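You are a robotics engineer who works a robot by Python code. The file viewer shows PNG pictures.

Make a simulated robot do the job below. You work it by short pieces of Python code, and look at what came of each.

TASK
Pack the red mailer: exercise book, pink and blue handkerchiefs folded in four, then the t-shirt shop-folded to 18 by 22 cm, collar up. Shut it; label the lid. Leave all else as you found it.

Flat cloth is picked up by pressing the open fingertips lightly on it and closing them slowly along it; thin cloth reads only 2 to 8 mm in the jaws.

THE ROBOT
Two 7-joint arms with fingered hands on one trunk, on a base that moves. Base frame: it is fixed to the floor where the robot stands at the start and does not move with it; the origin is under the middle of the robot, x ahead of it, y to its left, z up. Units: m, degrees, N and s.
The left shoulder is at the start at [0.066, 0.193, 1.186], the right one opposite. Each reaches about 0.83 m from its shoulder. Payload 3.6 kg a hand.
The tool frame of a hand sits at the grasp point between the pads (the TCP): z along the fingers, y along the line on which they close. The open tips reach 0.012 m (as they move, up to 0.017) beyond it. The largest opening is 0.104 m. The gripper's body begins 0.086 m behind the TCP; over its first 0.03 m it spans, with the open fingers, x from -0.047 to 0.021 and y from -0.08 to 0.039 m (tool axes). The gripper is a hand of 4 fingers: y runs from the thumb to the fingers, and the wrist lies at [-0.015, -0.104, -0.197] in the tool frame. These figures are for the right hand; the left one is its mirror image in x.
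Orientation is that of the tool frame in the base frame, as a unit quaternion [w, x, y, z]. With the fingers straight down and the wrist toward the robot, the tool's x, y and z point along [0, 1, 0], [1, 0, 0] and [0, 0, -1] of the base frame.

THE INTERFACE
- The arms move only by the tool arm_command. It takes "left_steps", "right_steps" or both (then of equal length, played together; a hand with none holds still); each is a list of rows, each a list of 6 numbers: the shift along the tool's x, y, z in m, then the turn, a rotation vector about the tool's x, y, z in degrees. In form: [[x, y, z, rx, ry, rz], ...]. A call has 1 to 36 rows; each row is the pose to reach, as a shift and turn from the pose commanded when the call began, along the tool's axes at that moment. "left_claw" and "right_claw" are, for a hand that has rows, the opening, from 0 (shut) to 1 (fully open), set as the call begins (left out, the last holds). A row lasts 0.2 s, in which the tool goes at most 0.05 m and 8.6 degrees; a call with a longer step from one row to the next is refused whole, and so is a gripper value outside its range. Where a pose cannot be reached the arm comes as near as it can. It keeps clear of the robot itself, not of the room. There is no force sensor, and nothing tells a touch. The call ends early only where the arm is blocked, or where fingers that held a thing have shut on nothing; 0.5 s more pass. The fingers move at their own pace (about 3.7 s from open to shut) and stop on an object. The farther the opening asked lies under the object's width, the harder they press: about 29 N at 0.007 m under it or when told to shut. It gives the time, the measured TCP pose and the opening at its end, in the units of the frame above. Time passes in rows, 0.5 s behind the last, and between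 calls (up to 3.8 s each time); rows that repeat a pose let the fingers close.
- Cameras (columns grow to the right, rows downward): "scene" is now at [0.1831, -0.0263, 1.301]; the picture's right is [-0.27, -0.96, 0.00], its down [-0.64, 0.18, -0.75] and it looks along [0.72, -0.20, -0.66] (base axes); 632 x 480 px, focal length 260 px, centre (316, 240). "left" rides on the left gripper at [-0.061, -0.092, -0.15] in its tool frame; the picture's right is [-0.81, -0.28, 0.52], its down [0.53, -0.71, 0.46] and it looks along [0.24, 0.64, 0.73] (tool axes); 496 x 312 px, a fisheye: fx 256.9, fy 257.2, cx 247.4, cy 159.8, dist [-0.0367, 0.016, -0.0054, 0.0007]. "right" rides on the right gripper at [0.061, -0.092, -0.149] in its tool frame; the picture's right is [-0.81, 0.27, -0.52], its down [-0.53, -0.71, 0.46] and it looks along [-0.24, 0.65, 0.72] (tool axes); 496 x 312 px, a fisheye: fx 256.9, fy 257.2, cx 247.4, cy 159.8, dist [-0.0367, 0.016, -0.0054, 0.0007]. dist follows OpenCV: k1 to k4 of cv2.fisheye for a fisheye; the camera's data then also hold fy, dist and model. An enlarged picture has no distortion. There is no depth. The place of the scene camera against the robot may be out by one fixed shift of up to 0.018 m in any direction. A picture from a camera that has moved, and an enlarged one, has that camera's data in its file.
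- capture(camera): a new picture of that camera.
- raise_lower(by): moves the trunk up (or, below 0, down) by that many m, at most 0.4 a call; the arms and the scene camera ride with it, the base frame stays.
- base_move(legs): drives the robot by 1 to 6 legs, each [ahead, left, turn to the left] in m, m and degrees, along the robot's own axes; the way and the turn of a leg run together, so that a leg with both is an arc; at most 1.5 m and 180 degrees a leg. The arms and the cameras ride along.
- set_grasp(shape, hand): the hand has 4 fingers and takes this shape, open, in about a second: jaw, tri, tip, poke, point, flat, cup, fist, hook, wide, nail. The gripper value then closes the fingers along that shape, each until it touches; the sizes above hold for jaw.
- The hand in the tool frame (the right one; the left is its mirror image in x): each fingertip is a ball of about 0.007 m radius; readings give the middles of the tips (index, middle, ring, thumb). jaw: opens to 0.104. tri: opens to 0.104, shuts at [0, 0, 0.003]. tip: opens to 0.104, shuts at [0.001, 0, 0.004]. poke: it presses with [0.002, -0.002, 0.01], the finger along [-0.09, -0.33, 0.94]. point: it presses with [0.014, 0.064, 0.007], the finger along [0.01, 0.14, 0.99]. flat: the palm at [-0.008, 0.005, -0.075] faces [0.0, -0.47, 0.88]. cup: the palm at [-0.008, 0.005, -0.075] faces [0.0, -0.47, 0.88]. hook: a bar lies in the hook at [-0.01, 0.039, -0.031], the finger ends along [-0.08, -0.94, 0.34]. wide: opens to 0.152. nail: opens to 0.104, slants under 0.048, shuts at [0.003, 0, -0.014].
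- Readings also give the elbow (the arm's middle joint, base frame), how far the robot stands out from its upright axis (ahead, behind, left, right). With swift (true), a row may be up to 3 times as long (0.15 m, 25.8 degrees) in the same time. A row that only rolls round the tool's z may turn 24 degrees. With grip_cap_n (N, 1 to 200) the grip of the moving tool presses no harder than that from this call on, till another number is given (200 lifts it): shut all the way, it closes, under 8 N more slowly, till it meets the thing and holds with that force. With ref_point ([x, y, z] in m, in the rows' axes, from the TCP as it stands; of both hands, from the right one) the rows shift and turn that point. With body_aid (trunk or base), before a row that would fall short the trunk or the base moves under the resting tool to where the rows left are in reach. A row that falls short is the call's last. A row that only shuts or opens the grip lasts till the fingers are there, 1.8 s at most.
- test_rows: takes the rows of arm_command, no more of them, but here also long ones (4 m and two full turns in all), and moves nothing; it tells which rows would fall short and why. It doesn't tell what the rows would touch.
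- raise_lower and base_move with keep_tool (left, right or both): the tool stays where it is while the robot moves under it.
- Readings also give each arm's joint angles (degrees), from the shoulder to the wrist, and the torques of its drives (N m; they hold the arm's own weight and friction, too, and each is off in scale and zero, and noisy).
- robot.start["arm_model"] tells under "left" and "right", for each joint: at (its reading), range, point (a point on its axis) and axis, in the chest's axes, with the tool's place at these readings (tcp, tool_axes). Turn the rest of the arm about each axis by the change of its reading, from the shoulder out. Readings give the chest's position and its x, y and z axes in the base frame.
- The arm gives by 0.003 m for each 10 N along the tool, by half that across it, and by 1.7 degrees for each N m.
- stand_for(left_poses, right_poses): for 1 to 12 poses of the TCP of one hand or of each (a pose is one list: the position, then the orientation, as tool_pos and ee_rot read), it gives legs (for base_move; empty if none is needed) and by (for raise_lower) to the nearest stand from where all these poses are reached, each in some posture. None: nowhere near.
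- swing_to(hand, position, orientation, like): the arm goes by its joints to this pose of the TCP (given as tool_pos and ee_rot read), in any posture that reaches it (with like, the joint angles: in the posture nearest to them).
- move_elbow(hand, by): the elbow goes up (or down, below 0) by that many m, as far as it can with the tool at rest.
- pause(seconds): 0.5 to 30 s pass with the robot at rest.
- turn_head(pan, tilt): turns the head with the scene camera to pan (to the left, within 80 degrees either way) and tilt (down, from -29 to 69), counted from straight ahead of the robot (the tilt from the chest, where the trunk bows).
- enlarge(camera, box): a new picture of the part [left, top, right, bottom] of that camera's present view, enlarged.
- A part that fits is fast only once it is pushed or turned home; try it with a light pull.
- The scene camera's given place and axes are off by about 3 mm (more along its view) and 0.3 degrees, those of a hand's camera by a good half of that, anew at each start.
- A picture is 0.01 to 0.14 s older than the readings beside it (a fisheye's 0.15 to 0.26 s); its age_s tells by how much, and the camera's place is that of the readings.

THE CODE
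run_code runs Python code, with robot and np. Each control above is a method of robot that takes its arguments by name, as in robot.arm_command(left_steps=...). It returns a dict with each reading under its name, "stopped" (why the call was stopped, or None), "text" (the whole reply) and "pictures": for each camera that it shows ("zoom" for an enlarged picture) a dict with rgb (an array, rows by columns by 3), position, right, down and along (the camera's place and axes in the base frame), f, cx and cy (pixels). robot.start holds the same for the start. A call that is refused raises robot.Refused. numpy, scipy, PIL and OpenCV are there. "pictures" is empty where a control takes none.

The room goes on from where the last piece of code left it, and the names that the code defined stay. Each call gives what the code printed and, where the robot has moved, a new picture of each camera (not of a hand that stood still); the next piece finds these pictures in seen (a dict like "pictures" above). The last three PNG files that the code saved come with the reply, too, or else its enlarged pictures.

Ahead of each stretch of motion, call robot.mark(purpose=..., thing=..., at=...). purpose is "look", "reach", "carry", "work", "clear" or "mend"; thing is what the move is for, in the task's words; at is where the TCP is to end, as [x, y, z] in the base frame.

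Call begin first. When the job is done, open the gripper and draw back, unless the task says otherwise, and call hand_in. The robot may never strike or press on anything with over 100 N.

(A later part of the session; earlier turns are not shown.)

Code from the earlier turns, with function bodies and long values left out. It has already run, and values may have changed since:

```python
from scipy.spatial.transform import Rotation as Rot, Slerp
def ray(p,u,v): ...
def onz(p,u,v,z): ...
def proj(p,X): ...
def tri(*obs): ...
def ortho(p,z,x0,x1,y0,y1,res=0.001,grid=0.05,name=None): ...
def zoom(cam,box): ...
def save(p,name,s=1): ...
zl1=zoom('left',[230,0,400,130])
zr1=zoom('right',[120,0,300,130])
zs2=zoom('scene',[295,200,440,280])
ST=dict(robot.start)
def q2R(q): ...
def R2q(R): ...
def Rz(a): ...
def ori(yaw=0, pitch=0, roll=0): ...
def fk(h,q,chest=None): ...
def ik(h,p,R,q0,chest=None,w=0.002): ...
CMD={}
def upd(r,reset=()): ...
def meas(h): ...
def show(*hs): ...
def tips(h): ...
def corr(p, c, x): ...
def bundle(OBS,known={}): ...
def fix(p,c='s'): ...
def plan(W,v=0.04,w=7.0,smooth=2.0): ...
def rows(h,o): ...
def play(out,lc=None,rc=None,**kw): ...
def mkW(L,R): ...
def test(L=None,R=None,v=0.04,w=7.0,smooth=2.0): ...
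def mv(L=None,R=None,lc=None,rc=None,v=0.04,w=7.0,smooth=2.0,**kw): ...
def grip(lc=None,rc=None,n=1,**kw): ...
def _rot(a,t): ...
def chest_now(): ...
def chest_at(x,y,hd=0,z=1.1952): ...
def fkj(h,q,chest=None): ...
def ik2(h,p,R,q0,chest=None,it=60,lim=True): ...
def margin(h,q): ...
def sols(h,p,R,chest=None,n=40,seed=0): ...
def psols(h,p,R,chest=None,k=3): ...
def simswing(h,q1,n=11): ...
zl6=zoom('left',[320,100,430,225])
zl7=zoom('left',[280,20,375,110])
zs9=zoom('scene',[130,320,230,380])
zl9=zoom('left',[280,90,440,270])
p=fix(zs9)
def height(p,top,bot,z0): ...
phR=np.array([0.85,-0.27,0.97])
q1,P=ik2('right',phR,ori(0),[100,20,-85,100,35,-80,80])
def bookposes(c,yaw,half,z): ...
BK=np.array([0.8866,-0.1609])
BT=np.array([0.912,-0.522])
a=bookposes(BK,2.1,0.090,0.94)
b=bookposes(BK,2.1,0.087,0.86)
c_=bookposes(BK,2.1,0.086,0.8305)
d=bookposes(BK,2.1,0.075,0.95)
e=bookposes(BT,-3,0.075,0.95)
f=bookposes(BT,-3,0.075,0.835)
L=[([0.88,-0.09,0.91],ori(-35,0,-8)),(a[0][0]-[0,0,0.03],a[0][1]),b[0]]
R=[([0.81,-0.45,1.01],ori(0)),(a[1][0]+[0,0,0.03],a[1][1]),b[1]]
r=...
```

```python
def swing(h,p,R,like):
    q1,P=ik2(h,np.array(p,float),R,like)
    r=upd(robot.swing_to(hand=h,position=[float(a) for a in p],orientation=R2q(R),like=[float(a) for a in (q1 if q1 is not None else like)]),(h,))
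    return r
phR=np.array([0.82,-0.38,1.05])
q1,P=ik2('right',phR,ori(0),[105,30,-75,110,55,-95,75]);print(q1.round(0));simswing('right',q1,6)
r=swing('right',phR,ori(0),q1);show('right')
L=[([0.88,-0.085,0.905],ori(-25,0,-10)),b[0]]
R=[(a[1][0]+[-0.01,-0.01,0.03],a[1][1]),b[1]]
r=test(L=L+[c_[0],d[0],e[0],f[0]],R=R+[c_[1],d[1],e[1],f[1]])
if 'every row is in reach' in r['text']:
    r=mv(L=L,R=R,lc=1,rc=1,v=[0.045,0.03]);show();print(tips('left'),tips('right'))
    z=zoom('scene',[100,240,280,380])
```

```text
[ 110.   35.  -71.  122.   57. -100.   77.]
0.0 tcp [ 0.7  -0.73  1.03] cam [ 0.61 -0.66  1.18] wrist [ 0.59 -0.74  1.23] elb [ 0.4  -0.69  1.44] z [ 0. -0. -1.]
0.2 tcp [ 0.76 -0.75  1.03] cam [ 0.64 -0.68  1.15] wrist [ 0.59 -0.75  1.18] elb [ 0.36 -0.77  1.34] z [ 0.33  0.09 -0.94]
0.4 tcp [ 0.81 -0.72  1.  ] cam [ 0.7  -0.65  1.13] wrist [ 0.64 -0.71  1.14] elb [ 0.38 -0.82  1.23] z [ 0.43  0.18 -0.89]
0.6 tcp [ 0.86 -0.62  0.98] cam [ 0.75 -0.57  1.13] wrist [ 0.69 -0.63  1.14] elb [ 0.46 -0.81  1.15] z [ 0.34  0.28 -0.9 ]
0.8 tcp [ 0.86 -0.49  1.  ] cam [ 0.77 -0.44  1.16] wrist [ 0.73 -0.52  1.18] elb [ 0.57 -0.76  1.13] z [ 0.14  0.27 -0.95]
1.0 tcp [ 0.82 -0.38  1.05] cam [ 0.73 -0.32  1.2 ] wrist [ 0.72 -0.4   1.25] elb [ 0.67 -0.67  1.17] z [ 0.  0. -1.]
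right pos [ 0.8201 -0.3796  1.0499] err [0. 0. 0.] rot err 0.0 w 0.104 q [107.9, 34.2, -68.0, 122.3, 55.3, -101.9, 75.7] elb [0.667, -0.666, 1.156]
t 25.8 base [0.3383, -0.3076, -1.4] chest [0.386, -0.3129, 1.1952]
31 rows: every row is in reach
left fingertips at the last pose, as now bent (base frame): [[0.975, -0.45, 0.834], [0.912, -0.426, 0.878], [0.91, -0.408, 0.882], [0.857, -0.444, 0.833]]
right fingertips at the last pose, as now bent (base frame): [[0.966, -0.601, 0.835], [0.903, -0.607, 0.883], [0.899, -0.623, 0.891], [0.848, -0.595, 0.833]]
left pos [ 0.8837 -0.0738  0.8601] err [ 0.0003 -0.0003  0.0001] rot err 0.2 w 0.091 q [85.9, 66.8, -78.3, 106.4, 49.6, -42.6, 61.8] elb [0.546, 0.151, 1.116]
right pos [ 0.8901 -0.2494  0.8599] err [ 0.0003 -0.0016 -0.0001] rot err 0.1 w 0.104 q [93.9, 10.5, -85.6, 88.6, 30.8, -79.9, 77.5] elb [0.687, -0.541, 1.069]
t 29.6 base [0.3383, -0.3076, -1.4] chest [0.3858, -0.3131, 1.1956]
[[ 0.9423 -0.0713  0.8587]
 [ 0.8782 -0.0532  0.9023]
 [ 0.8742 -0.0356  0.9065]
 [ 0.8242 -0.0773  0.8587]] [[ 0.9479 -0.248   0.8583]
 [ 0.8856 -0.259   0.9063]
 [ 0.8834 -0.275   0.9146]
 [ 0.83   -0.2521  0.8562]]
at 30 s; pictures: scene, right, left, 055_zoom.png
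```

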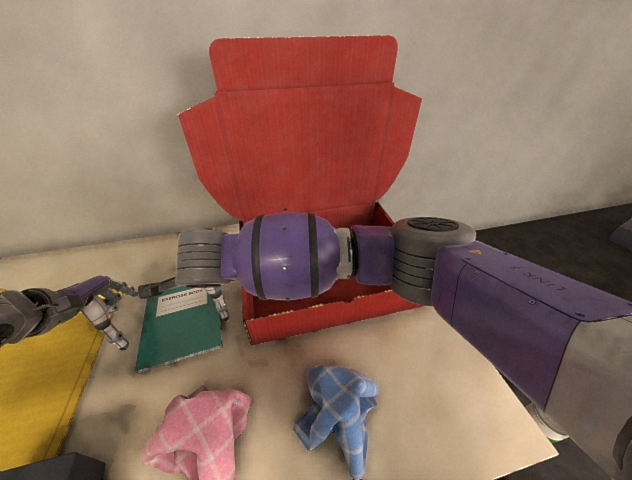

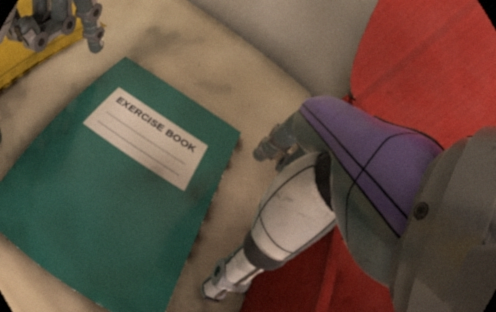

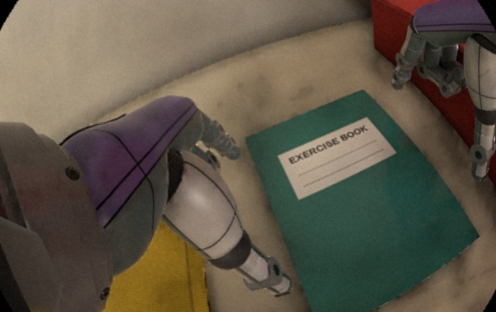

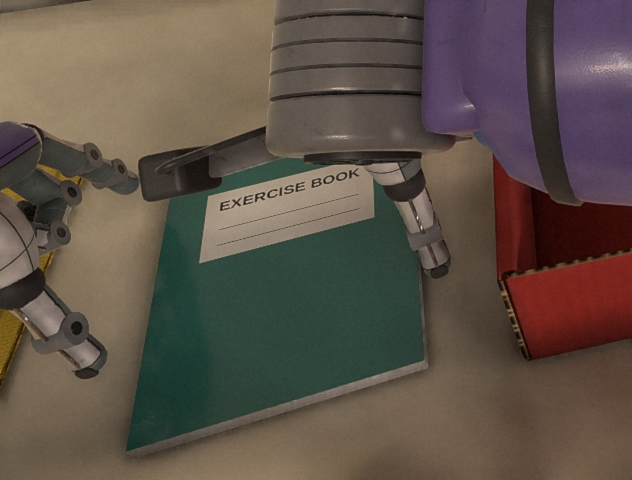

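```python
def bookposes(c,yaw,half,z):
    ey=Rz(yaw)[:,1];c=np.array([c[0],c[1],z])
    RL=Rz(yaw)@Rot.from_euler('x',-15,degrees=True).as_matrix()@ori(0,0.6)
    return (c+ey*(half+0.0005)+[0,0,-0.0005],RL),(c-ey*half+[0,0,0.0005],ori(yaw,0.4))
c_=bookposes(BK,2.1,0.0855,0.8307);d=bookposes(BK,2.1,0.074,0.8307)
r=mv(L=[c_[0],d[0]],R=[c_[1],d[1]],v=[0.015,0.005],smooth=1);show()
print(tips('left'),tips('right'));print(ST['left_joint torques'],ST['right_joint torques'])
z=zoom('left',[230,80,496,312]);z=zoom('right',[0,0,300,312])
```

```text
left pos [ 0.8839 -0.0836  0.8303] err [0.     0.0029 0.0001] rot err 0.4 w 0.089 q [84.2, 64.0, -80.8, 104.1, 44.2, -40.4, 65.8] elb [0.555, 0.143, 1.103]
right pos [ 0.8903 -0.2386  0.8308] err [ 0.001  -0.0037 -0.0004] rot err 0.4 w 0.0982 q [92.1, 7.7, -87.8, 83.6, 29.2, -76.9, 78.5] elb [0.684, -0.526, 1.058]
t 33.4 base [0.3383, -0.3076, -1.4] chest [0.3858, -0.313, 1.1957]
[[ 0.9431 -0.0806  0.8287]
 [ 0.8784 -0.0631  0.8726]
 [ 0.8744 -0.0455  0.8768]
 [ 0.8237 -0.0835  0.828 ]] [[ 0.949  -0.2384  0.8295]
 [ 0.8861 -0.2479  0.8773]
 [ 0.884  -0.2639  0.8857]
 [ 0.831  -0.2439  0.8291]]
[10.88, 0.97, 7.12, 3.37, 0.3, 1.52, 0.19] [14.67, -4.61, 6.79, 3.46, -0.17, 1.42, 0.17]
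at 34 s; pictures: scene, right, left, 058_zoom.png, 059_zoom.png
```

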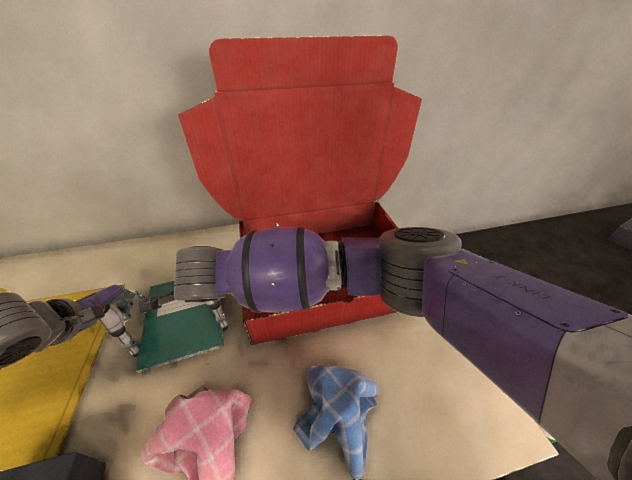

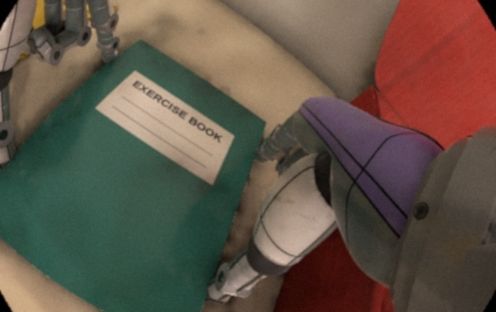

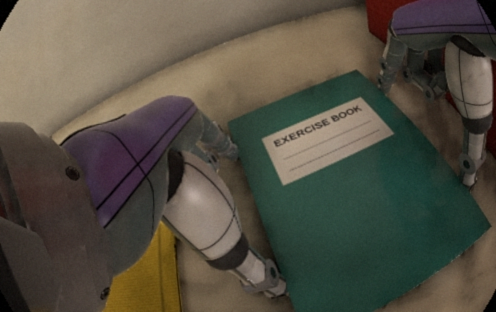

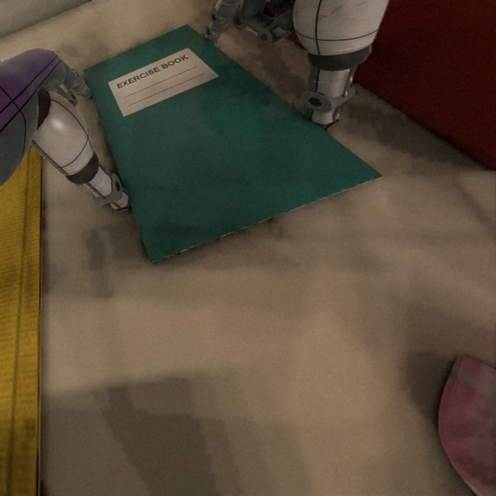

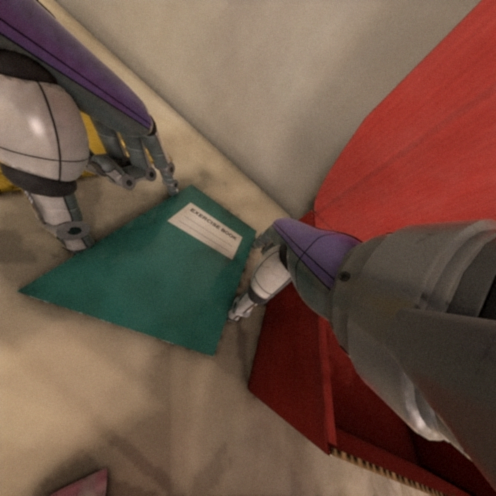

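```python
robot.mark(purpose='carry',thing='exercise book',at=[0.915,-0.448,0.835])
e=bookposes(BK,2.1,0.073,0.845);f=bookposes(BK,2.1,0.073,0.87)
r=mv(L=[e[0],f[0]],R=[e[1],f[1]],v=[0.01,0.02],smooth=1.5);show()
print(tips('left'),tips('right'));print(ST['left_joint torques'],ST['right_joint torques'])
```

```text
left pos [ 0.8836 -0.0858  0.8691] err [-0.0003  0.0016 -0.0004] rot err 0.6 w 0.0901 q [87.8, 65.9, -78.9, 107.6, 50.2, -44.7, 62.1] elb [0.552, 0.149, 1.118]
right pos [ 0.8893 -0.2369  0.8689] err [ 0.     -0.003  -0.0016] rot err 0.6 w 0.0919 q [94.8, 8.2, -85.0, 87.2, 32.0, -81.2, 76.6] elb [0.69, -0.529, 1.073]
t 35.2 base [0.3383, -0.3076, -1.4] chest [0.3859, -0.313, 1.1957]
[[ 0.9375 -0.0859  0.8659]
 [ 0.8786 -0.0652  0.9114]
 [ 0.8749 -0.0475  0.9156]
 [ 0.8299 -0.0836  0.8658]] [[ 0.9466 -0.2338  0.8676]
 [ 0.8852 -0.2461  0.9154]
 [ 0.8832 -0.2621  0.9239]
 [ 0.8316 -0.2438  0.8678]]
[12.06, 1.72, 7.74, 2.33, 0.34, 1.09, 0.39] [16.11, -4.55, 7.25, 3.03, -0.36, 0.93, 0.42]
at 35 s; pictures: scene, right, left
```

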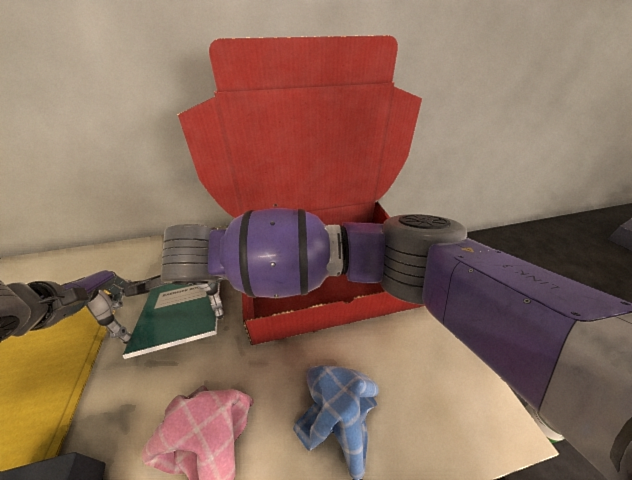

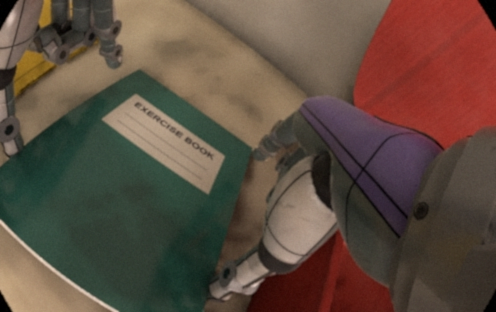

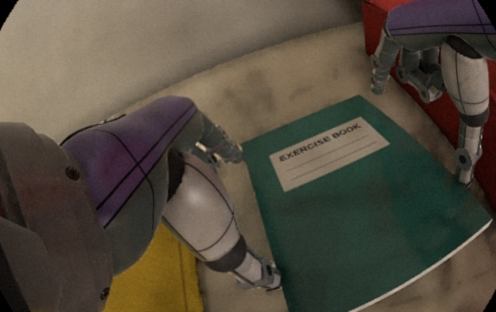

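```python
print(ST['left_fingertips'],ST['right_fingertips'])
z1=zoom('left',[440,130,496,200]);z2=zoom('right',[0,110,60,180]);z3=zoom('scene',[90,270,240,370])
```

```text
[[-0.0007, 0.0538, 0.004], [0.0092, -0.004, -0.0462], [0.0253, -0.0071, -0.0549], [0.0044, -0.0536, 0.0017]] [[0.0006, 0.0574, 0.0018], [-0.0094, -0.0041, -0.0465], [-0.0254, -0.0067, -0.0548], [-0.0044, -0.058, 0.0007]]
at 37 s; pictures: 063_zoom.png, 064_zoom.png, 065_zoom.png
```

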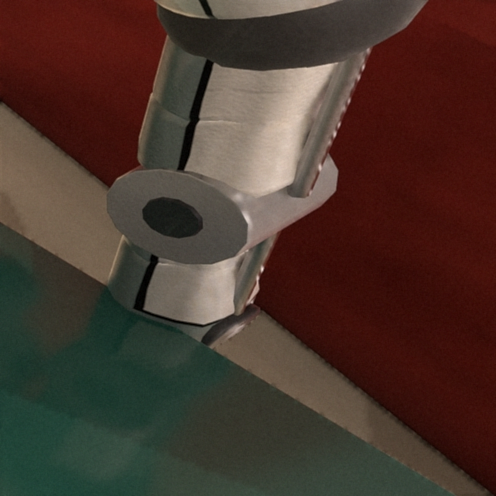

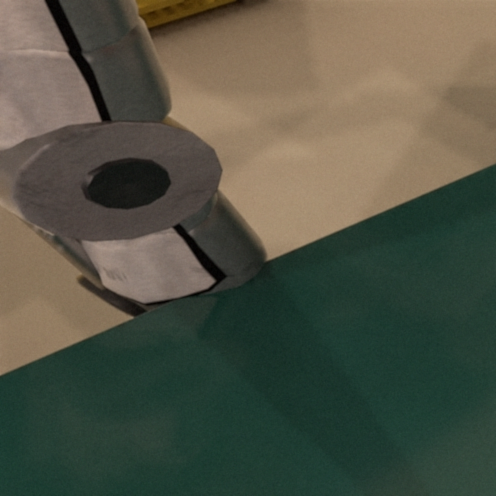

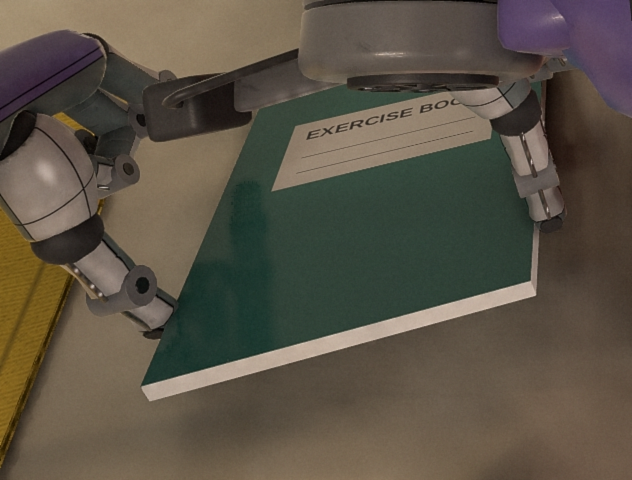

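```python
robot.mark(purpose='mend',thing='exercise book',at=[0.921,-0.072,0.85])
e=bookposes(BK,2.1,0.074,0.8312);f=bookposes(BK,2.1,0.087,0.832)
r=mv(L=[e[0],f[0]],R=[e[1],f[1]],v=[0.018,0.01],smooth=1)
ex=Rz(2.1)[:2,0]
g=bookposes(BK+0.0*ex,2.1,0.088,0.85);h_=bookposes(BK+0.037*ex,2.1,0.088,0.855)
r=mv(L=[g[0],h_[0]],R=[g[1],h_[1]],lc=0.5,rc=0.5,v=[0.015,0.006],smooth=1);show()
print(ST['left_fingertips'],ST['right_fingertips'])
zs10=zoom('scene',[120,260,260,380]);zl10=zoom('left',[240,70,496,290])
```

```text
left pos [ 0.9204 -0.0707  0.8543] err [ 0.0001  0.0004 -0.0002] rot err 0.2 w 0.0515 q [89.4, 61.5, -80.6, 96.4, 55.6, -40.4, 54.9] elb [0.572, 0.136, 1.112]
right pos [ 0.9271 -0.2487  0.8552] err [ 0.0003 -0.0012 -0.0003] rot err 0.3 w 0.0517 q [95.3, 7.3, -85.3, 77.7, 33.5, -74.0, 72.4] elb [0.691, -0.524, 1.076]
t 41.3 base [0.3383, -0.3076, -1.4] chest [0.3857, -0.3131, 1.1959]
[[0.0003, 0.032, 0.0037], [0.0092, -0.004, -0.0462], [0.0253, -0.0071, -0.0549], [-0.0001, -0.0341, 0.0034]] [[0.0, 0.0331, 0.0037], [-0.0094, -0.0041, -0.0465], [-0.0254, -0.0067, -0.0548], [-0.0001, -0.0343, 0.0036]]
at 41 s; pictures: scene, right, left, 068_zoom.png, 069_zoom.png
```

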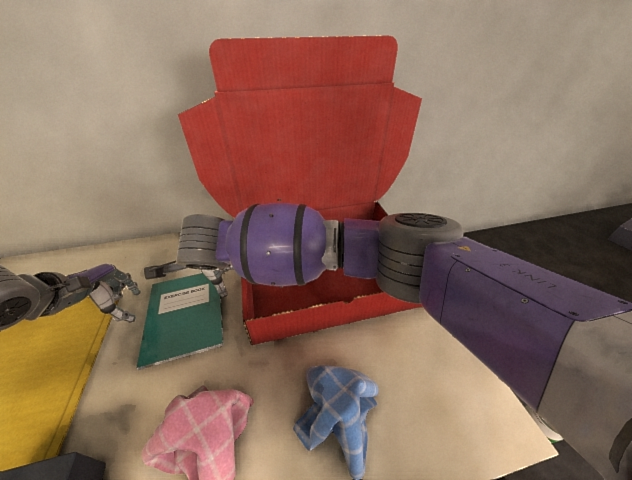

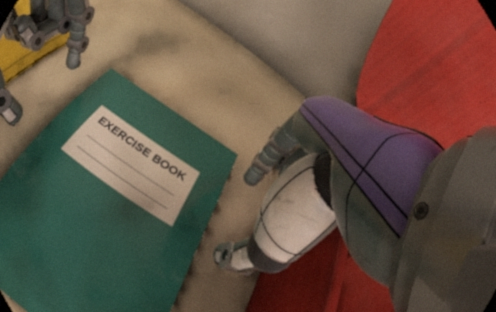

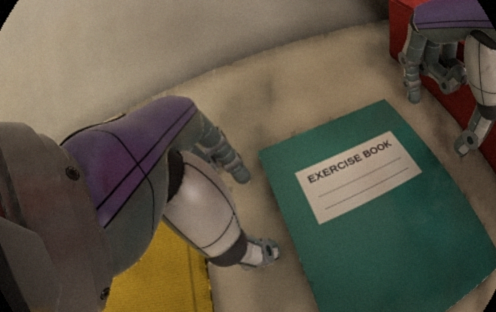

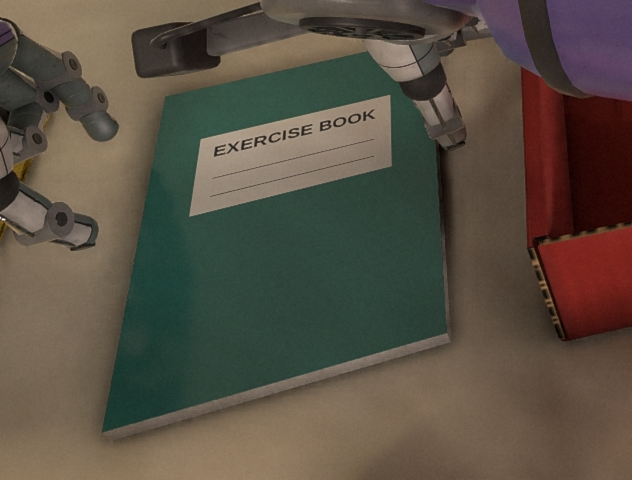

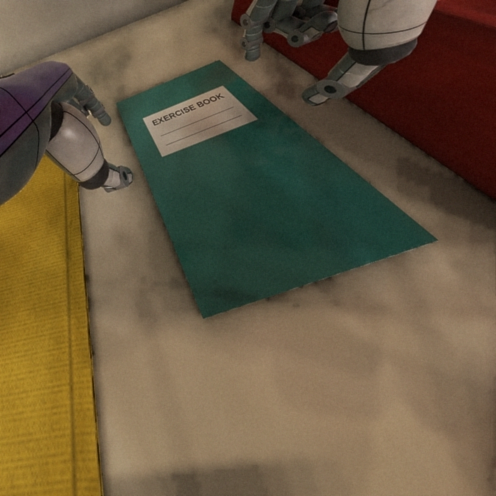

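```python
p=fix(zs10);q=fix(zl10,'l')
C=np.array([(onz(p,103,432,0.830)+onz(q,203,318,0.830))/2,(onz(p,449,333,0.830)+onz(q,437,240,0.830))/2,onz(q,219,60,0.830),(onz(p,165,96,0.830)+onz(q,116,102,0.830))/2])
print(C);BK=C.mean(0)[:2];yb=np.degrees(np.arctan2(*(C[3]+C[2]-C[0]-C[1])[1::-1]));print(BK,yb)
OFF=0.038
def bookposes(c,yaw,half,z):
    ex,ey=Rz(yaw)[:,0],Rz(yaw)[:,1];c=np.array([c[0],c[1],z])+ex*OFF
    RL=Rz(yaw)@Rot.from_euler('x',-15,degrees=True).as_matrix()@ori(0,0)
    return (c+ey*(half+0.001)+[0,0,-0.0003],RL),(c-ey*half+[0,0,0.0005],ori(yaw,0))
c_=bookposes(BK,yb,0.0855,0.8318);d=bookposes(BK,yb,0.073,0.8318)
r=mv(L=[c_[0],d[0]],R=[c_[1],d[1]],v=[0.015,0.005],smooth=1);show()
print(tips('left')[[0,3]],tips('right')[[0,3]]);print(ST['left_joint torques'],ST['right_joint torques'])
robot.mark(purpose='carry',thing='exercise book',at=[0.953,-0.45,0.836])
e=bookposes(BK,yb,0.073,0.845);f=bookposes(BK,yb,0.073,0.865)
r=mv(L=[e[0],f[0]],R=[e[1],f[1]],v=[0.01,0.02],smooth=1.5);show()
print(tips('left')[[0,3]],tips('right')[[0,3]]);print(ST['left_joint torques'],ST['right_joint torques'])
```

```text
[[ 0.7902 -0.0925  0.83  ]
 [ 0.793  -0.24    0.83  ]
 [ 0.9934 -0.236   0.83  ]
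 [ 0.9904 -0.0888  0.83  ]]
[ 0.8917 -0.1643] 1.0946691396180912
left pos [ 0.9282 -0.0847  0.8334] err [-0.0001  0.0049  0.0019] rot err 0.5 w 0.0526 q [88.0, 57.4, -80.7, 92.4, 54.2, -40.1, 54.6] elb [0.585, 0.122, 1.099]
right pos [ 0.9319 -0.2408  0.832 ] err [ 0.0008 -0.0042 -0.0003] rot err 0.3 w 0.0515 q [93.2, 4.2, -85.6, 71.6, 31.8, -71.6, 72.3] elb [0.688, -0.507, 1.065]
t 43.0 base [0.3383, -0.3076, -1.4] chest [0.3851, -0.313, 1.196]
[[ 0.9616 -0.084   0.829 ]
 [ 0.8947 -0.0833  0.8298]] [[ 0.965  -0.2413  0.8285]
 [ 0.8979 -0.2439  0.8303]]
[11.1, -1.65, 5.4, 3.57, 0.93, 1.36, 0.14] [15.96, -5.77, 6.35, 4.1, -0.12, 1.61, 0.23]
left pos [ 0.9286 -0.0842  0.8629] err [ 0.0003  0.0054 -0.0018] rot err 0.8 w 0.0519 q [91.8, 59.2, -81.2, 95.6, 56.4, -43.1, 54.6] elb [0.584, 0.128, 1.113]
right pos [ 0.933  -0.2421  0.864 ] err [ 0.0019 -0.0055 -0.0015] rot err 0.5 w 0.053 q [96.6, 5.2, -84.8, 74.9, 34.8, -75.0, 72.1] elb [0.694, -0.513, 1.082]
t 44.3 base [0.3383, -0.3076, -1.4] chest [0.386, -0.3129, 1.1956]
[[ 0.9619 -0.0841  0.8593]
 [ 0.8952 -0.0858  0.8595]] [[ 0.9667 -0.2416  0.8601]
 [ 0.8988 -0.2427  0.8614]]
[13.51, -1.02, 8.37, 4.56, 0.82, 1.96, 0.38] [17.11, -7.05, 7.26, 4.57, 0.22, 2.09, 0.23]
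at 44 s; pictures: scene, right, left
```

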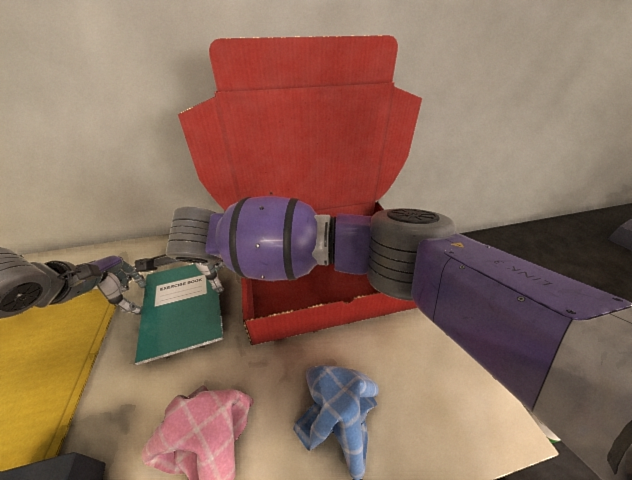

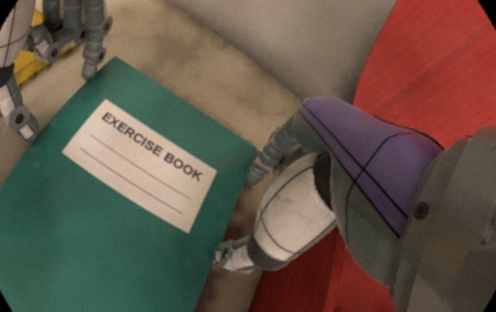

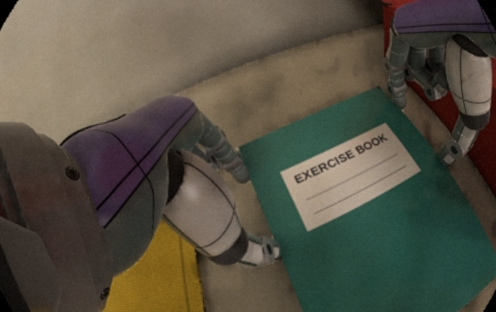

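```python
BT=np.array([0.912,-0.522])
W=[bookposes(BK,yb,0.073,0.945),bookposes(BK+[0.005,-0.05],yb-0.5,0.073,0.96),bookposes(BT+[0,0.03],-3,0.073,0.955),bookposes(BT,-3,0.073,0.92),bookposes(BT,-3,0.073,0.85),bookposes(BT,-3,0.073,0.8365)]
L=[w[0] for w in W];R=[w[1] for w in W];v=[0.025,0.025,0.025,0.025,0.025,0.008]
r=test(L=L,R=R,v=v)
if 'every row is in reach' in r['text']:
    r=mv(L=L,R=R,v=v,smooth=2);show()
    print(tips('left')[[0,3]],tips('right')[[0,3]]);print(ST['left_joint torques'],ST['right_joint torques'])
```

```text
25 rows: every row is in reach
left fingertips at the last pose, as now bent (base frame): [[0.987, -0.453, 0.833], [0.951, -0.429, 0.879], [0.949, -0.411, 0.883], [0.92, -0.449, 0.833]]
right fingertips at the last pose, as now bent (base frame): [[0.979, -0.6, 0.834], [0.942, -0.607, 0.885], [0.938, -0.623, 0.893], [0.912, -0.596, 0.835]]
left pos [ 0.9543 -0.4504  0.8445] err [ 0.0005 -0.0003  0.0083] rot err 0.4 w 0.0528 q [95.7, 3.5, -86.8, 64.4, 40.0, -54.9, 76.8] elb [0.701, -0.138, 1.077]
right pos [ 0.9467 -0.5978  0.839 ] err [ 0.0006 -0.0009  0.002 ] rot err 0.5 w 0.0516 q [89.2, 51.2, -77.0, 86.0, 46.9, -52.0, 46.8] elb [0.59, -0.736, 1.092]
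t 50.4 base [0.3383, -0.3076, -1.4] chest [0.3846, -0.3125, 1.1957]
[[ 0.9875 -0.453   0.8408]
 [ 0.9188 -0.4496  0.8423]] [[ 0.9804 -0.5994  0.8352]
 [ 0.9124 -0.5951  0.8353]]
[9.52, -1.43, 1.6, -0.2, 0.3, -0.3, -0.25] [14.59, 3.14, 6.8, 1.51, -0.28, 0.46, -0.02]
at 50 s; pictures: scene, right, left
```

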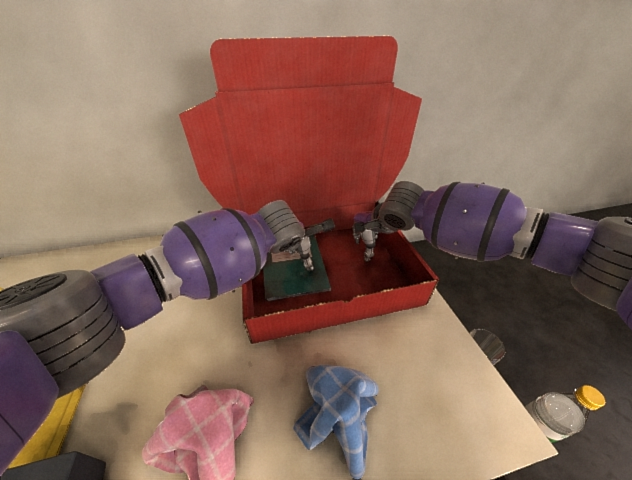

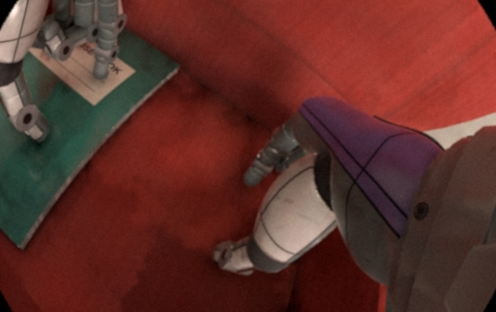

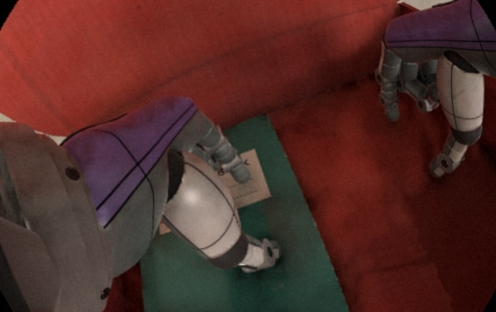

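```python
zs11=zoom('scene',[235,205,385,345]);zr11=zoom('right',[0,30,200,260])
```

```text
at 50 s; pictures: 077_zoom.png, 078_zoom.png
```

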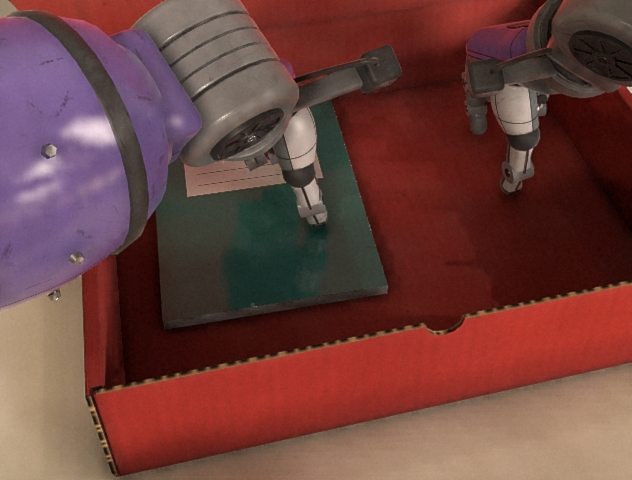

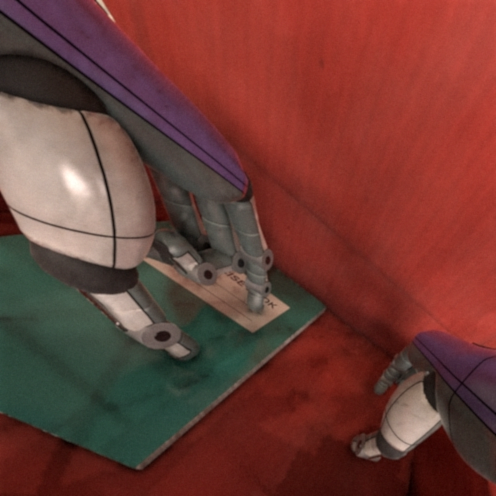

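```python
p=fix(zs11);q=fix(zr11,'r')
print('book',onz(p,163,322,0.836),onz(p,387,285,0.836),onz(q,136,466,0.836),onz(q,326,306,0.836))
print(tri((p,387,285),(q,136,466)))
print('box FL',onz(p,87,396,0.908),onz(p,118,476,0.822))
```

```text
book [ 0.8653 -0.3323  0.836 ] [ 0.8516 -0.4778  0.836 ] [ 0.853  -0.4789  0.836 ] [ 1.0472 -0.4981  0.836 ]
(array([ 0.8529, -0.4783,  0.8342]), [0.0, 0.0])
box FL [ 0.7766 -0.2902  0.908 ] [ 0.7787 -0.292   0.822 ]
at 50 s; pictures: none, as the robot has not moved
```

```python
zs12=zoom('scene',[130,375,270,480]);zs13=zoom('scene',[270,355,410,480])
save(zs12,'a.png',1.5);save(np.hstack([zl6['rgb'],zl7['rgb']]),'b.png',1.3);save(zs13,'c.png',1.5)
```

```text
at 50 s; pictures: a.png, b.png, c.png
```

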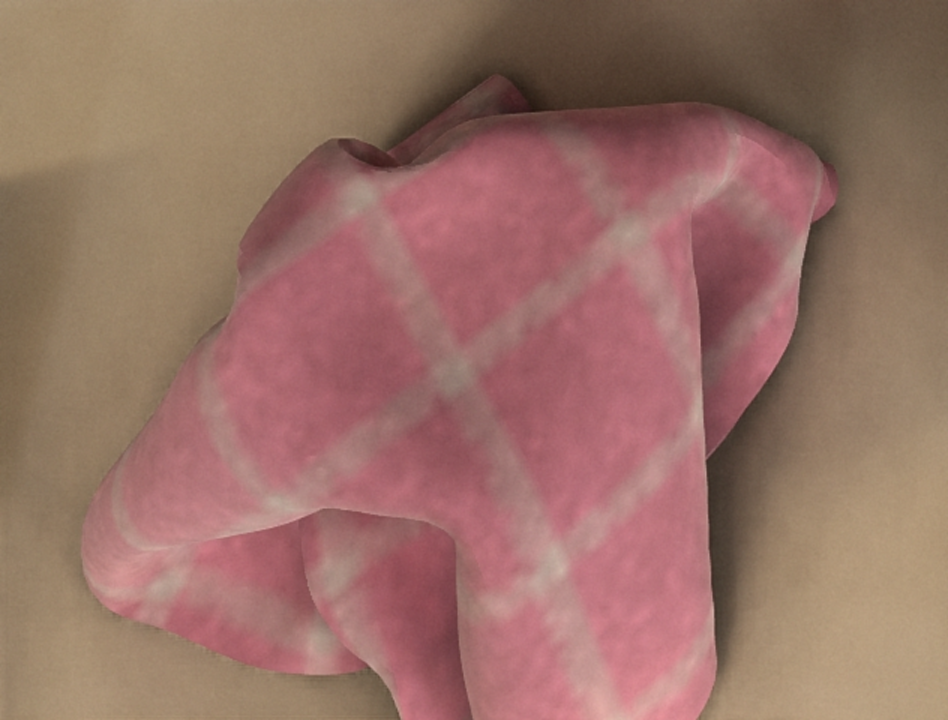

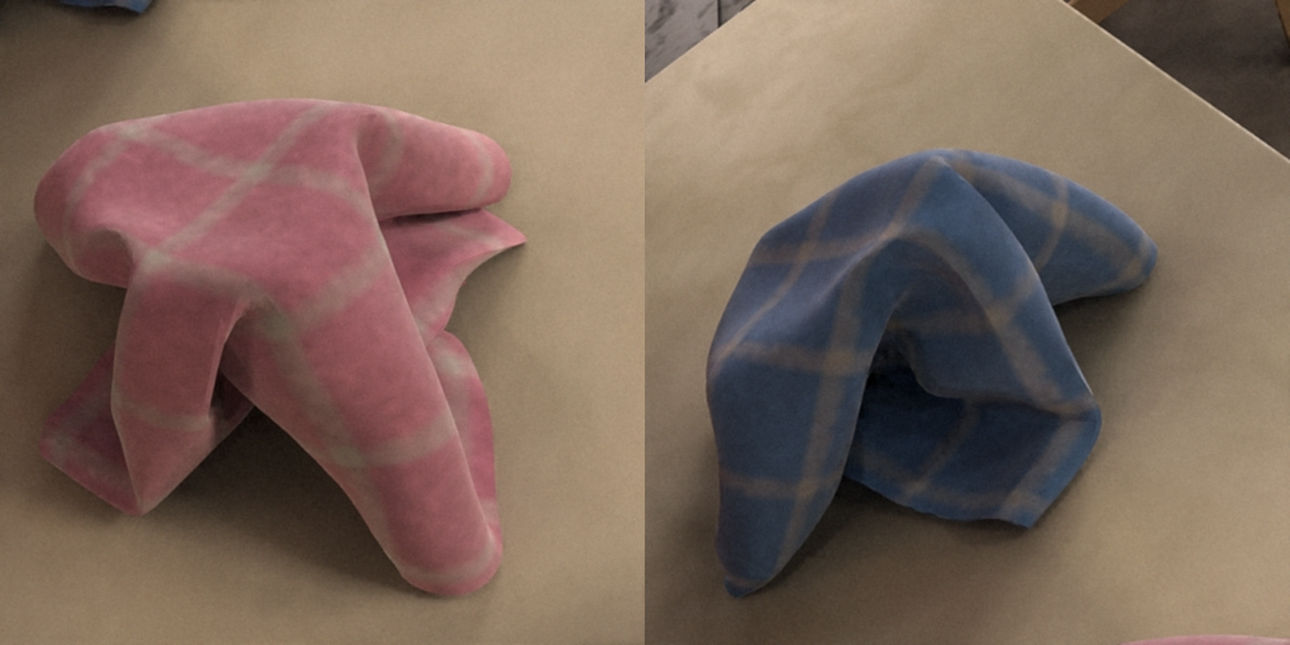

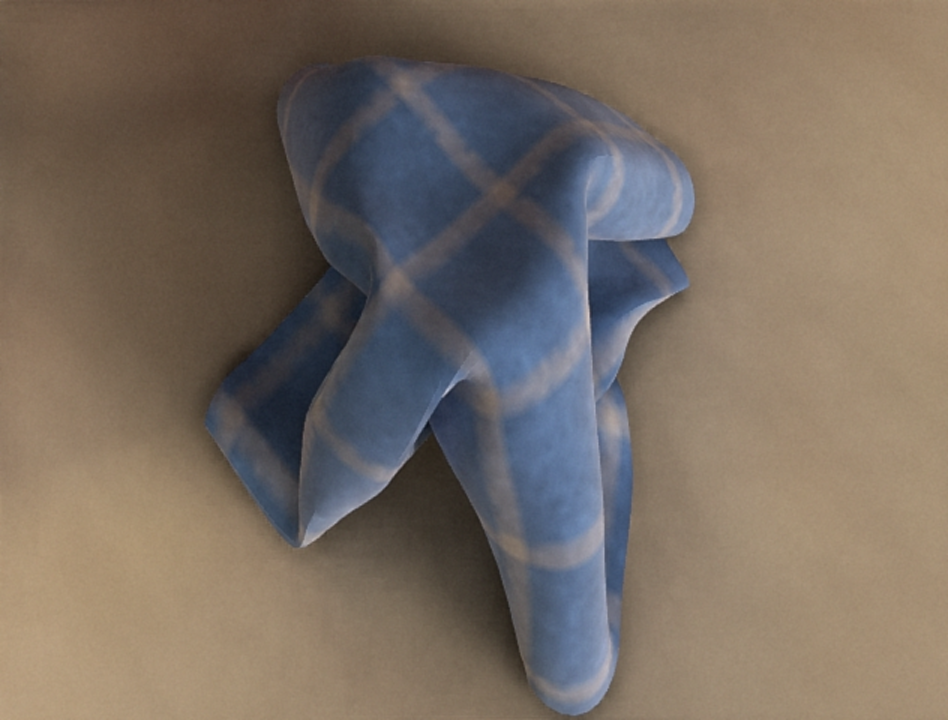

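```python
p=fix(zs12);q=fix(zl6,'l')
T=lambda a,b:tri((p,a[0]/1.5,a[1]/1.5),(q,b[0]/1.3,b[1]/1.3))
G={'P1':T((455,378),(248,172)),'P2':T((630,238),(132,131)),'P3':T((360,195),(148,262)),'P4':T((550,565),(318,106)),'P5':T((280,500),(366,200)),'A':T((497,76),(38,448)),'A2':T((340,140),(138,514)),'lobe':T((90,570),(465,595))}
for k in G:print(k,G[k])
for k in('P2','P3','P4','P5'):print(k,np.linalg.norm(G[k][0]-G['P1'][0]))
print('B',tri((fix(zs2),187,357),(q,526/1.3,241/1.3)),onz(q,526/1.3,241/1.3,0.825))
print('A',tri((fix(zl9,'l'),300,50),(q,38/1.3,448/1.3)),'A2',tri((fix(zl9,'l'),416,66),(q,138/1.3,514/1.3)))
save(np.hstack([zl1['rgb'][290:,160:430],zr1['rgb'][170:376,10:250]]),'a.png',2.5)
save(zs2['rgb'][110:380,20:610],'b.png',2)
```

```text
P1 (array([ 0.6446, -0.2154,  0.8872]), [0.0012, 0.0012])
P2 (array([ 0.6597, -0.2478,  0.8839]), [0.0003, 0.0003])
P3 (array([ 0.6781, -0.1992,  0.8999]), [0.0006, 0.0006])
P4 (array([ 0.6153, -0.2307,  0.8722]), [0.0038, 0.0038])
P5 (array([ 0.6319, -0.1881,  0.8957]), [0.0017, 0.0017])
A (array([ 0.7269, -0.2048,  0.8269]), [0.0003, 0.0003])
A2 (array([ 0.7143, -0.1709,  0.8385]), [0.0032, 0.0032])
lobe (array([ 0.6541, -0.1227,  0.8195]), [0.0019, 0.0019])
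P2 0.03592214187594666
P3 0.03930244578616679
P4 0.036321556049327575
P5 0.031243109893223438
B (array([ 0.5887, -0.1962,  0.8208]), [0.0003, 0.0003]) [ 0.5903 -0.1947  0.825 ]
A (array([ 0.7273, -0.2055,  0.8263]), [0.0002, 0.0002]) A2 (array([ 0.7117, -0.1712,  0.8337]), [0.0003, 0.0003])
at 50 s; pictures: a.png, b.png
```

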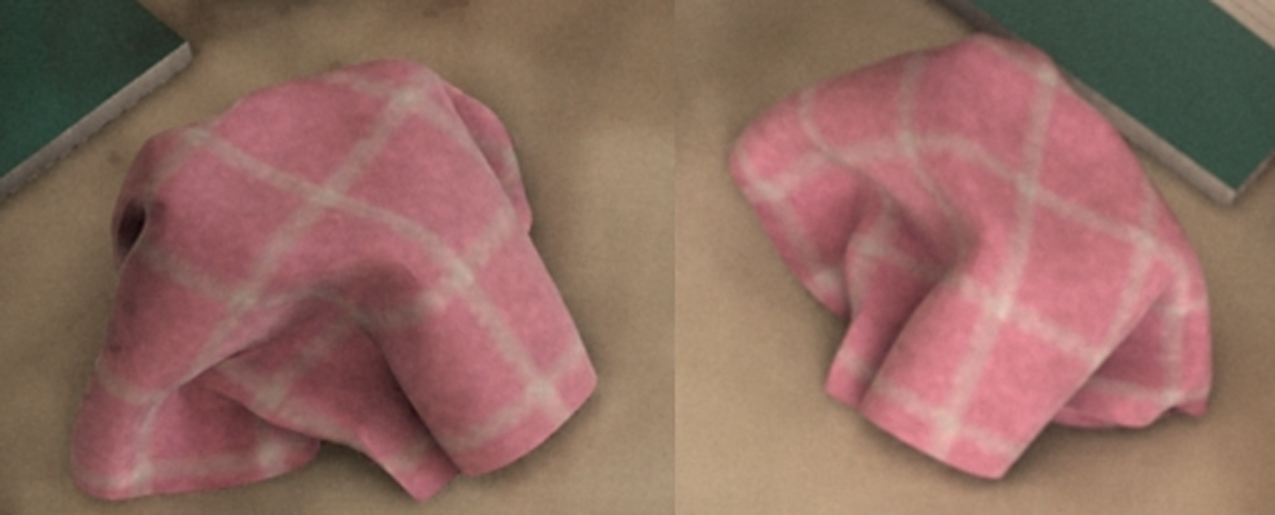

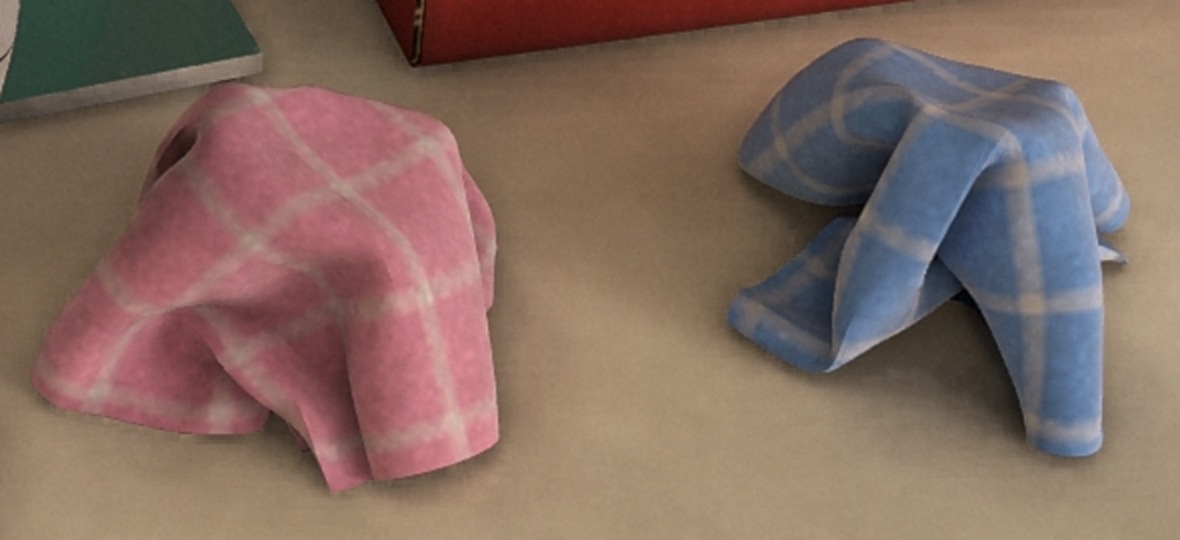

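```python
p=fix(zs13);q=fix(zl7,'l');p2=fix(zs2)
T=lambda a,b:tri((p,a[0]/1.5,a[1]/1.5),(q,b[0]/1.3-496,b[1]/1.3))
print('A',T((205,420),(1030,527)),'A2',T((300,547),(1097,400)),'lobe',T((575,714),(1155,250)),'far lobe',T((280,100),(735,595)))
print('A',tri((p,205/1.5,420/1.5),(p2,385,268)),'B',tri((p,690/1.5,287/1.5),(p2,583,240)))
ortho(p,0.83,0.52,0.76,-0.56,-0.28,res=0.0004,grid=0.02,name='a.png');
def best(h,p,R,chest,q0=None):
    bq=None
    for q3 in(-100,-75,-50,-25):
        q,P=ik2(h,np.array(p,float),R,[70,45,q3,100,50,-60,40],chest)
        if q is not None and q[5]<0 and(bq is None or margin(h,q).min()>margin(h,bq).min()):bq=q
    return bq
def chk(base,poses):
    ch=chest_at(*base) if base is not None else None
    for h,p,R in poses:
        q=best(h,p,R,ch);print('  ',h,np.round(p,2),None if q is None else('m%.0f'%margin(h,q).min(),q.round(0)))
for base in[(0.12,-0.45),(0.18,-0.45),(0.24,-0.45)]:
    print(base);chk(base,[('left',[0.61,-0.35,0.83],ori(-20,0,-10)),('right',[0.635,-0.465,0.83],ori(20,0,10)),('left',[0.62,-0.40,1.08],ori(-20,20)),('right',[0.62,-0.60,1.08],ori(20,20)),('left',[0.56,-0.40,0.83],ori(-20)),('right',[0.70,-0.60,0.83],ori(20)),('left',[0.62,-0.40,0.83],ori(-90)),('left',[0.62,-0.60,0.83],ori(-90))])
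```

```text
A (array([ 0.6221, -0.3366,  0.8258]), [0.0007, 0.0007]) A2 (array([ 0.5885, -0.3537,  0.8367]), [0.0006, 0.0006]) lobe (array([ 0.5413, -0.4076,  0.8243]), [0.0002, 0.0002]) far lobe (array([ 0.6986, -0.3787,  0.8243]), [0.0024, 0.0024])
A (array([ 0.6224, -0.3372,  0.8261]), [0.0004, 0.0004]) B (array([ 0.6142, -0.4746,  0.8234]), [0.0006, 0.0006])
(0.12, -0.45)
   left [ 0.61 -0.35  0.83] ('m30', array([ 63.,  46., -55., 114.,  41., -60.,  41.]))
   right [ 0.64 -0.46  0.83] ('m39', array([ 62.,  27., -51., 105.,  32., -70.,  39.]))
   left [ 0.62 -0.4   1.08] ('m11', array([ 97.,  42., -58., 133.,  40., -85.,  58.]))
   right [ 0.62 -0.6   1.08] ('m9', array([ 74.,  53., -30., 135.,  49., -80.,  39.]))
   left [ 0.56 -0.4   0.83] ('m20', array([ 64.,  38., -64., 124.,  22., -79.,  52.]))
   right [ 0.7  -0.6   0.83] ('m49', array([ 73.,  41., -57.,  95.,  43., -60.,  28.]))
   left [ 0.62 -0.4   0.83] ('m57', array([ 96.,  37., -88.,  87., 102., -52., -51.]))
   left [ 0.62 -0.6   0.83] ('m29', array([ 95.,   6., -86.,  68.,  90., -51., -36.]))
(0.18, -0.45)
   left [ 0.61 -0.35  0.83] ('m18', array([ 47.,  46., -42., 126.,  34., -68.,  40.]))
   right [ 0.64 -0.46  0.83] ('m26', array([ 56.,  31., -52., 118.,  26., -74.,  45.]))
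   left [ 0.62 -0.4   1.08] None
   right [ 0.62 -0.6   1.08] None
   left [ 0.56 -0.4   0.83] ('m9', array([ 49.,  36., -56., 135.,  13., -86.,  48.]))
   right [ 0.7  -0.6   0.83] ('m34', array([ 77.,  52., -70., 110.,  39., -58.,  43.]))
   left [ 0.62 -0.4   0.83] ('m41', array([ 76.,  41., -66., 103.,  83., -62., -40.]))
   left [ 0.62 -0.6   0.83] ('m34', array([ 94.,  11., -90.,  85.,  80., -49., -19.]))
(0.24, -0.45)
   left [ 0.61 -0.35  0.83] ('m7', array([ 50.,  57., -56., 137.,  26., -64.,  56.]))
   right [ 0.64 -0.46  0.83] ('m15', array([ 49.,  34., -53., 129.,  20., -78.,  49.]))
   left [ 0.62 -0.4   1.08] None
   right [ 0.62 -0.6   1.08] None
   left [ 0.56 -0.4   0.83] ('m0', array([ 73.,  44., -92., 144.,  10., -88.,  77.]))
   right [ 0.7  -0.6   0.83] ('m21', array([ 50.,  49., -43., 123.,  32., -69.,  35.]))
   left [ 0.62 -0.4   0.83] ('m27', array([ 83.,  49., -81., 117.,  80., -51., -29.]))
   left [ 0.62 -0.6   0.83] ('m37', array([ 93.,  14., -92.,  99.,  68., -49.,  -4.]))
at 50 s; pictures: a.png
```

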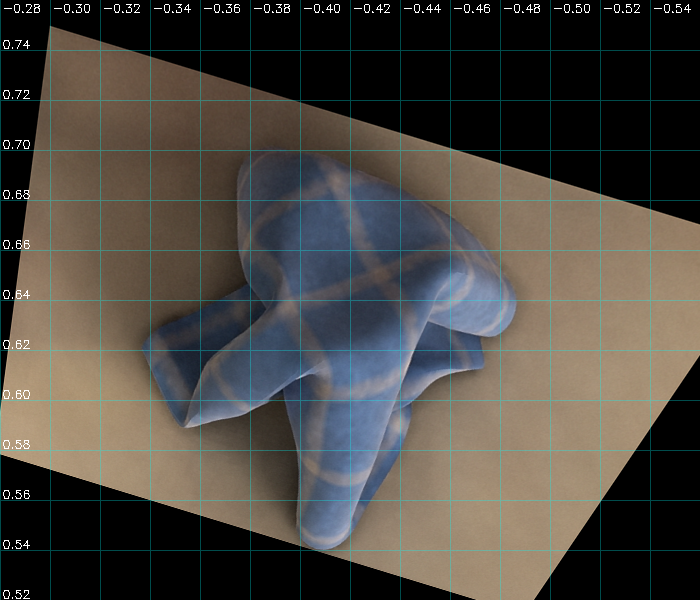

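```python
robot.mark(purpose='clear',thing='exercise book',at=[0.81,-0.13,0.97])
pl,Rl=CMD['left'];pr,Rr=CMD['right']
L=[(pl+[-0.005,0,0.11],Rl),([0.88,-0.30,0.975],ori(-12,0,-12)),([0.815,-0.13,0.96],ori(-20,0,-10))]
R=[(pr+[-0.005,0.005,0.11],Rr),([0.88,-0.53,0.975],ori(10,0,5)),([0.815,-0.445,0.97],ori(20,0,10))]
r=test(L=L,R=R)
if 'every row is in reach' in r['text']:
    r=mv(L=L,R=R,lc=0.45,rc=0.45,v=0.045)
    robot.mark(purpose='reach',thing='blue handkerchief',at=[0.61,-0.27,0.96])
    r=upd(robot.base_move(legs=[[-0.20,-0.145,0]]),('left','right'));show()
```

```text
14 rows: every row is in reach
left fingertips at the last pose, as now bent (base frame): [[0.846, -0.142, 0.956], [0.817, -0.112, 1.005], [0.82, -0.095, 1.01], [0.782, -0.118, 0.957]]
right fingertips at the last pose, as now bent (base frame): [[0.846, -0.434, 0.966], [0.817, -0.463, 1.015], [0.82, -0.48, 1.02], [0.783, -0.456, 0.968]]
STOPPED: stopped in row 4 (left hand): the held thing left the tool; the commanded pose is now the measured one
time_s: 51.5
left_tool_pos: [0.9476, -0.4452, 0.9219]
left_ee_rot: [0.091, 0.721, 0.68, -0.096]
left_width: 0.0445
left_shape: tip
left_fingertips: [[0.0004, 0.03, 0.0039], [0.0092, -0.004, -0.0462], [0.0247, -0.0072, -0.0558], [0.0002, -0.0306, 0.0025]]
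left_joint angles: [102.2, 7.4, -83.4, 74.9, 44.6, -64.1, 76.8]
left_joint torques: [17.87, -1.23, 6.96, 0.74, -0.34, 0.35, -0.04]
left_elbow: [0
left pos [ 0.7412 -0.5849  0.922 ] err [0. 0. 0.] rot err 0.0 w 0.0454 q [102.2, 7.3, -83.4, 74.7, 44.7, -64.0, 76.7] elb [0.507, -0.256, 1.112]
right pos [ 0.7349 -0.7324  0.9233] err [0. 0. 0.] rot err 0.0 w 0.0446 q [95.9, 54.5, -73.1, 93.9, 52.7, -62.8, 44.9] elb [0.38, -0.887, 1.123]
t 53.8 base [0.1293, -0.447, -1.5] chest [0.1794, -0.4517, 1.1959]
at 54 s; pictures: scene, right, left
```

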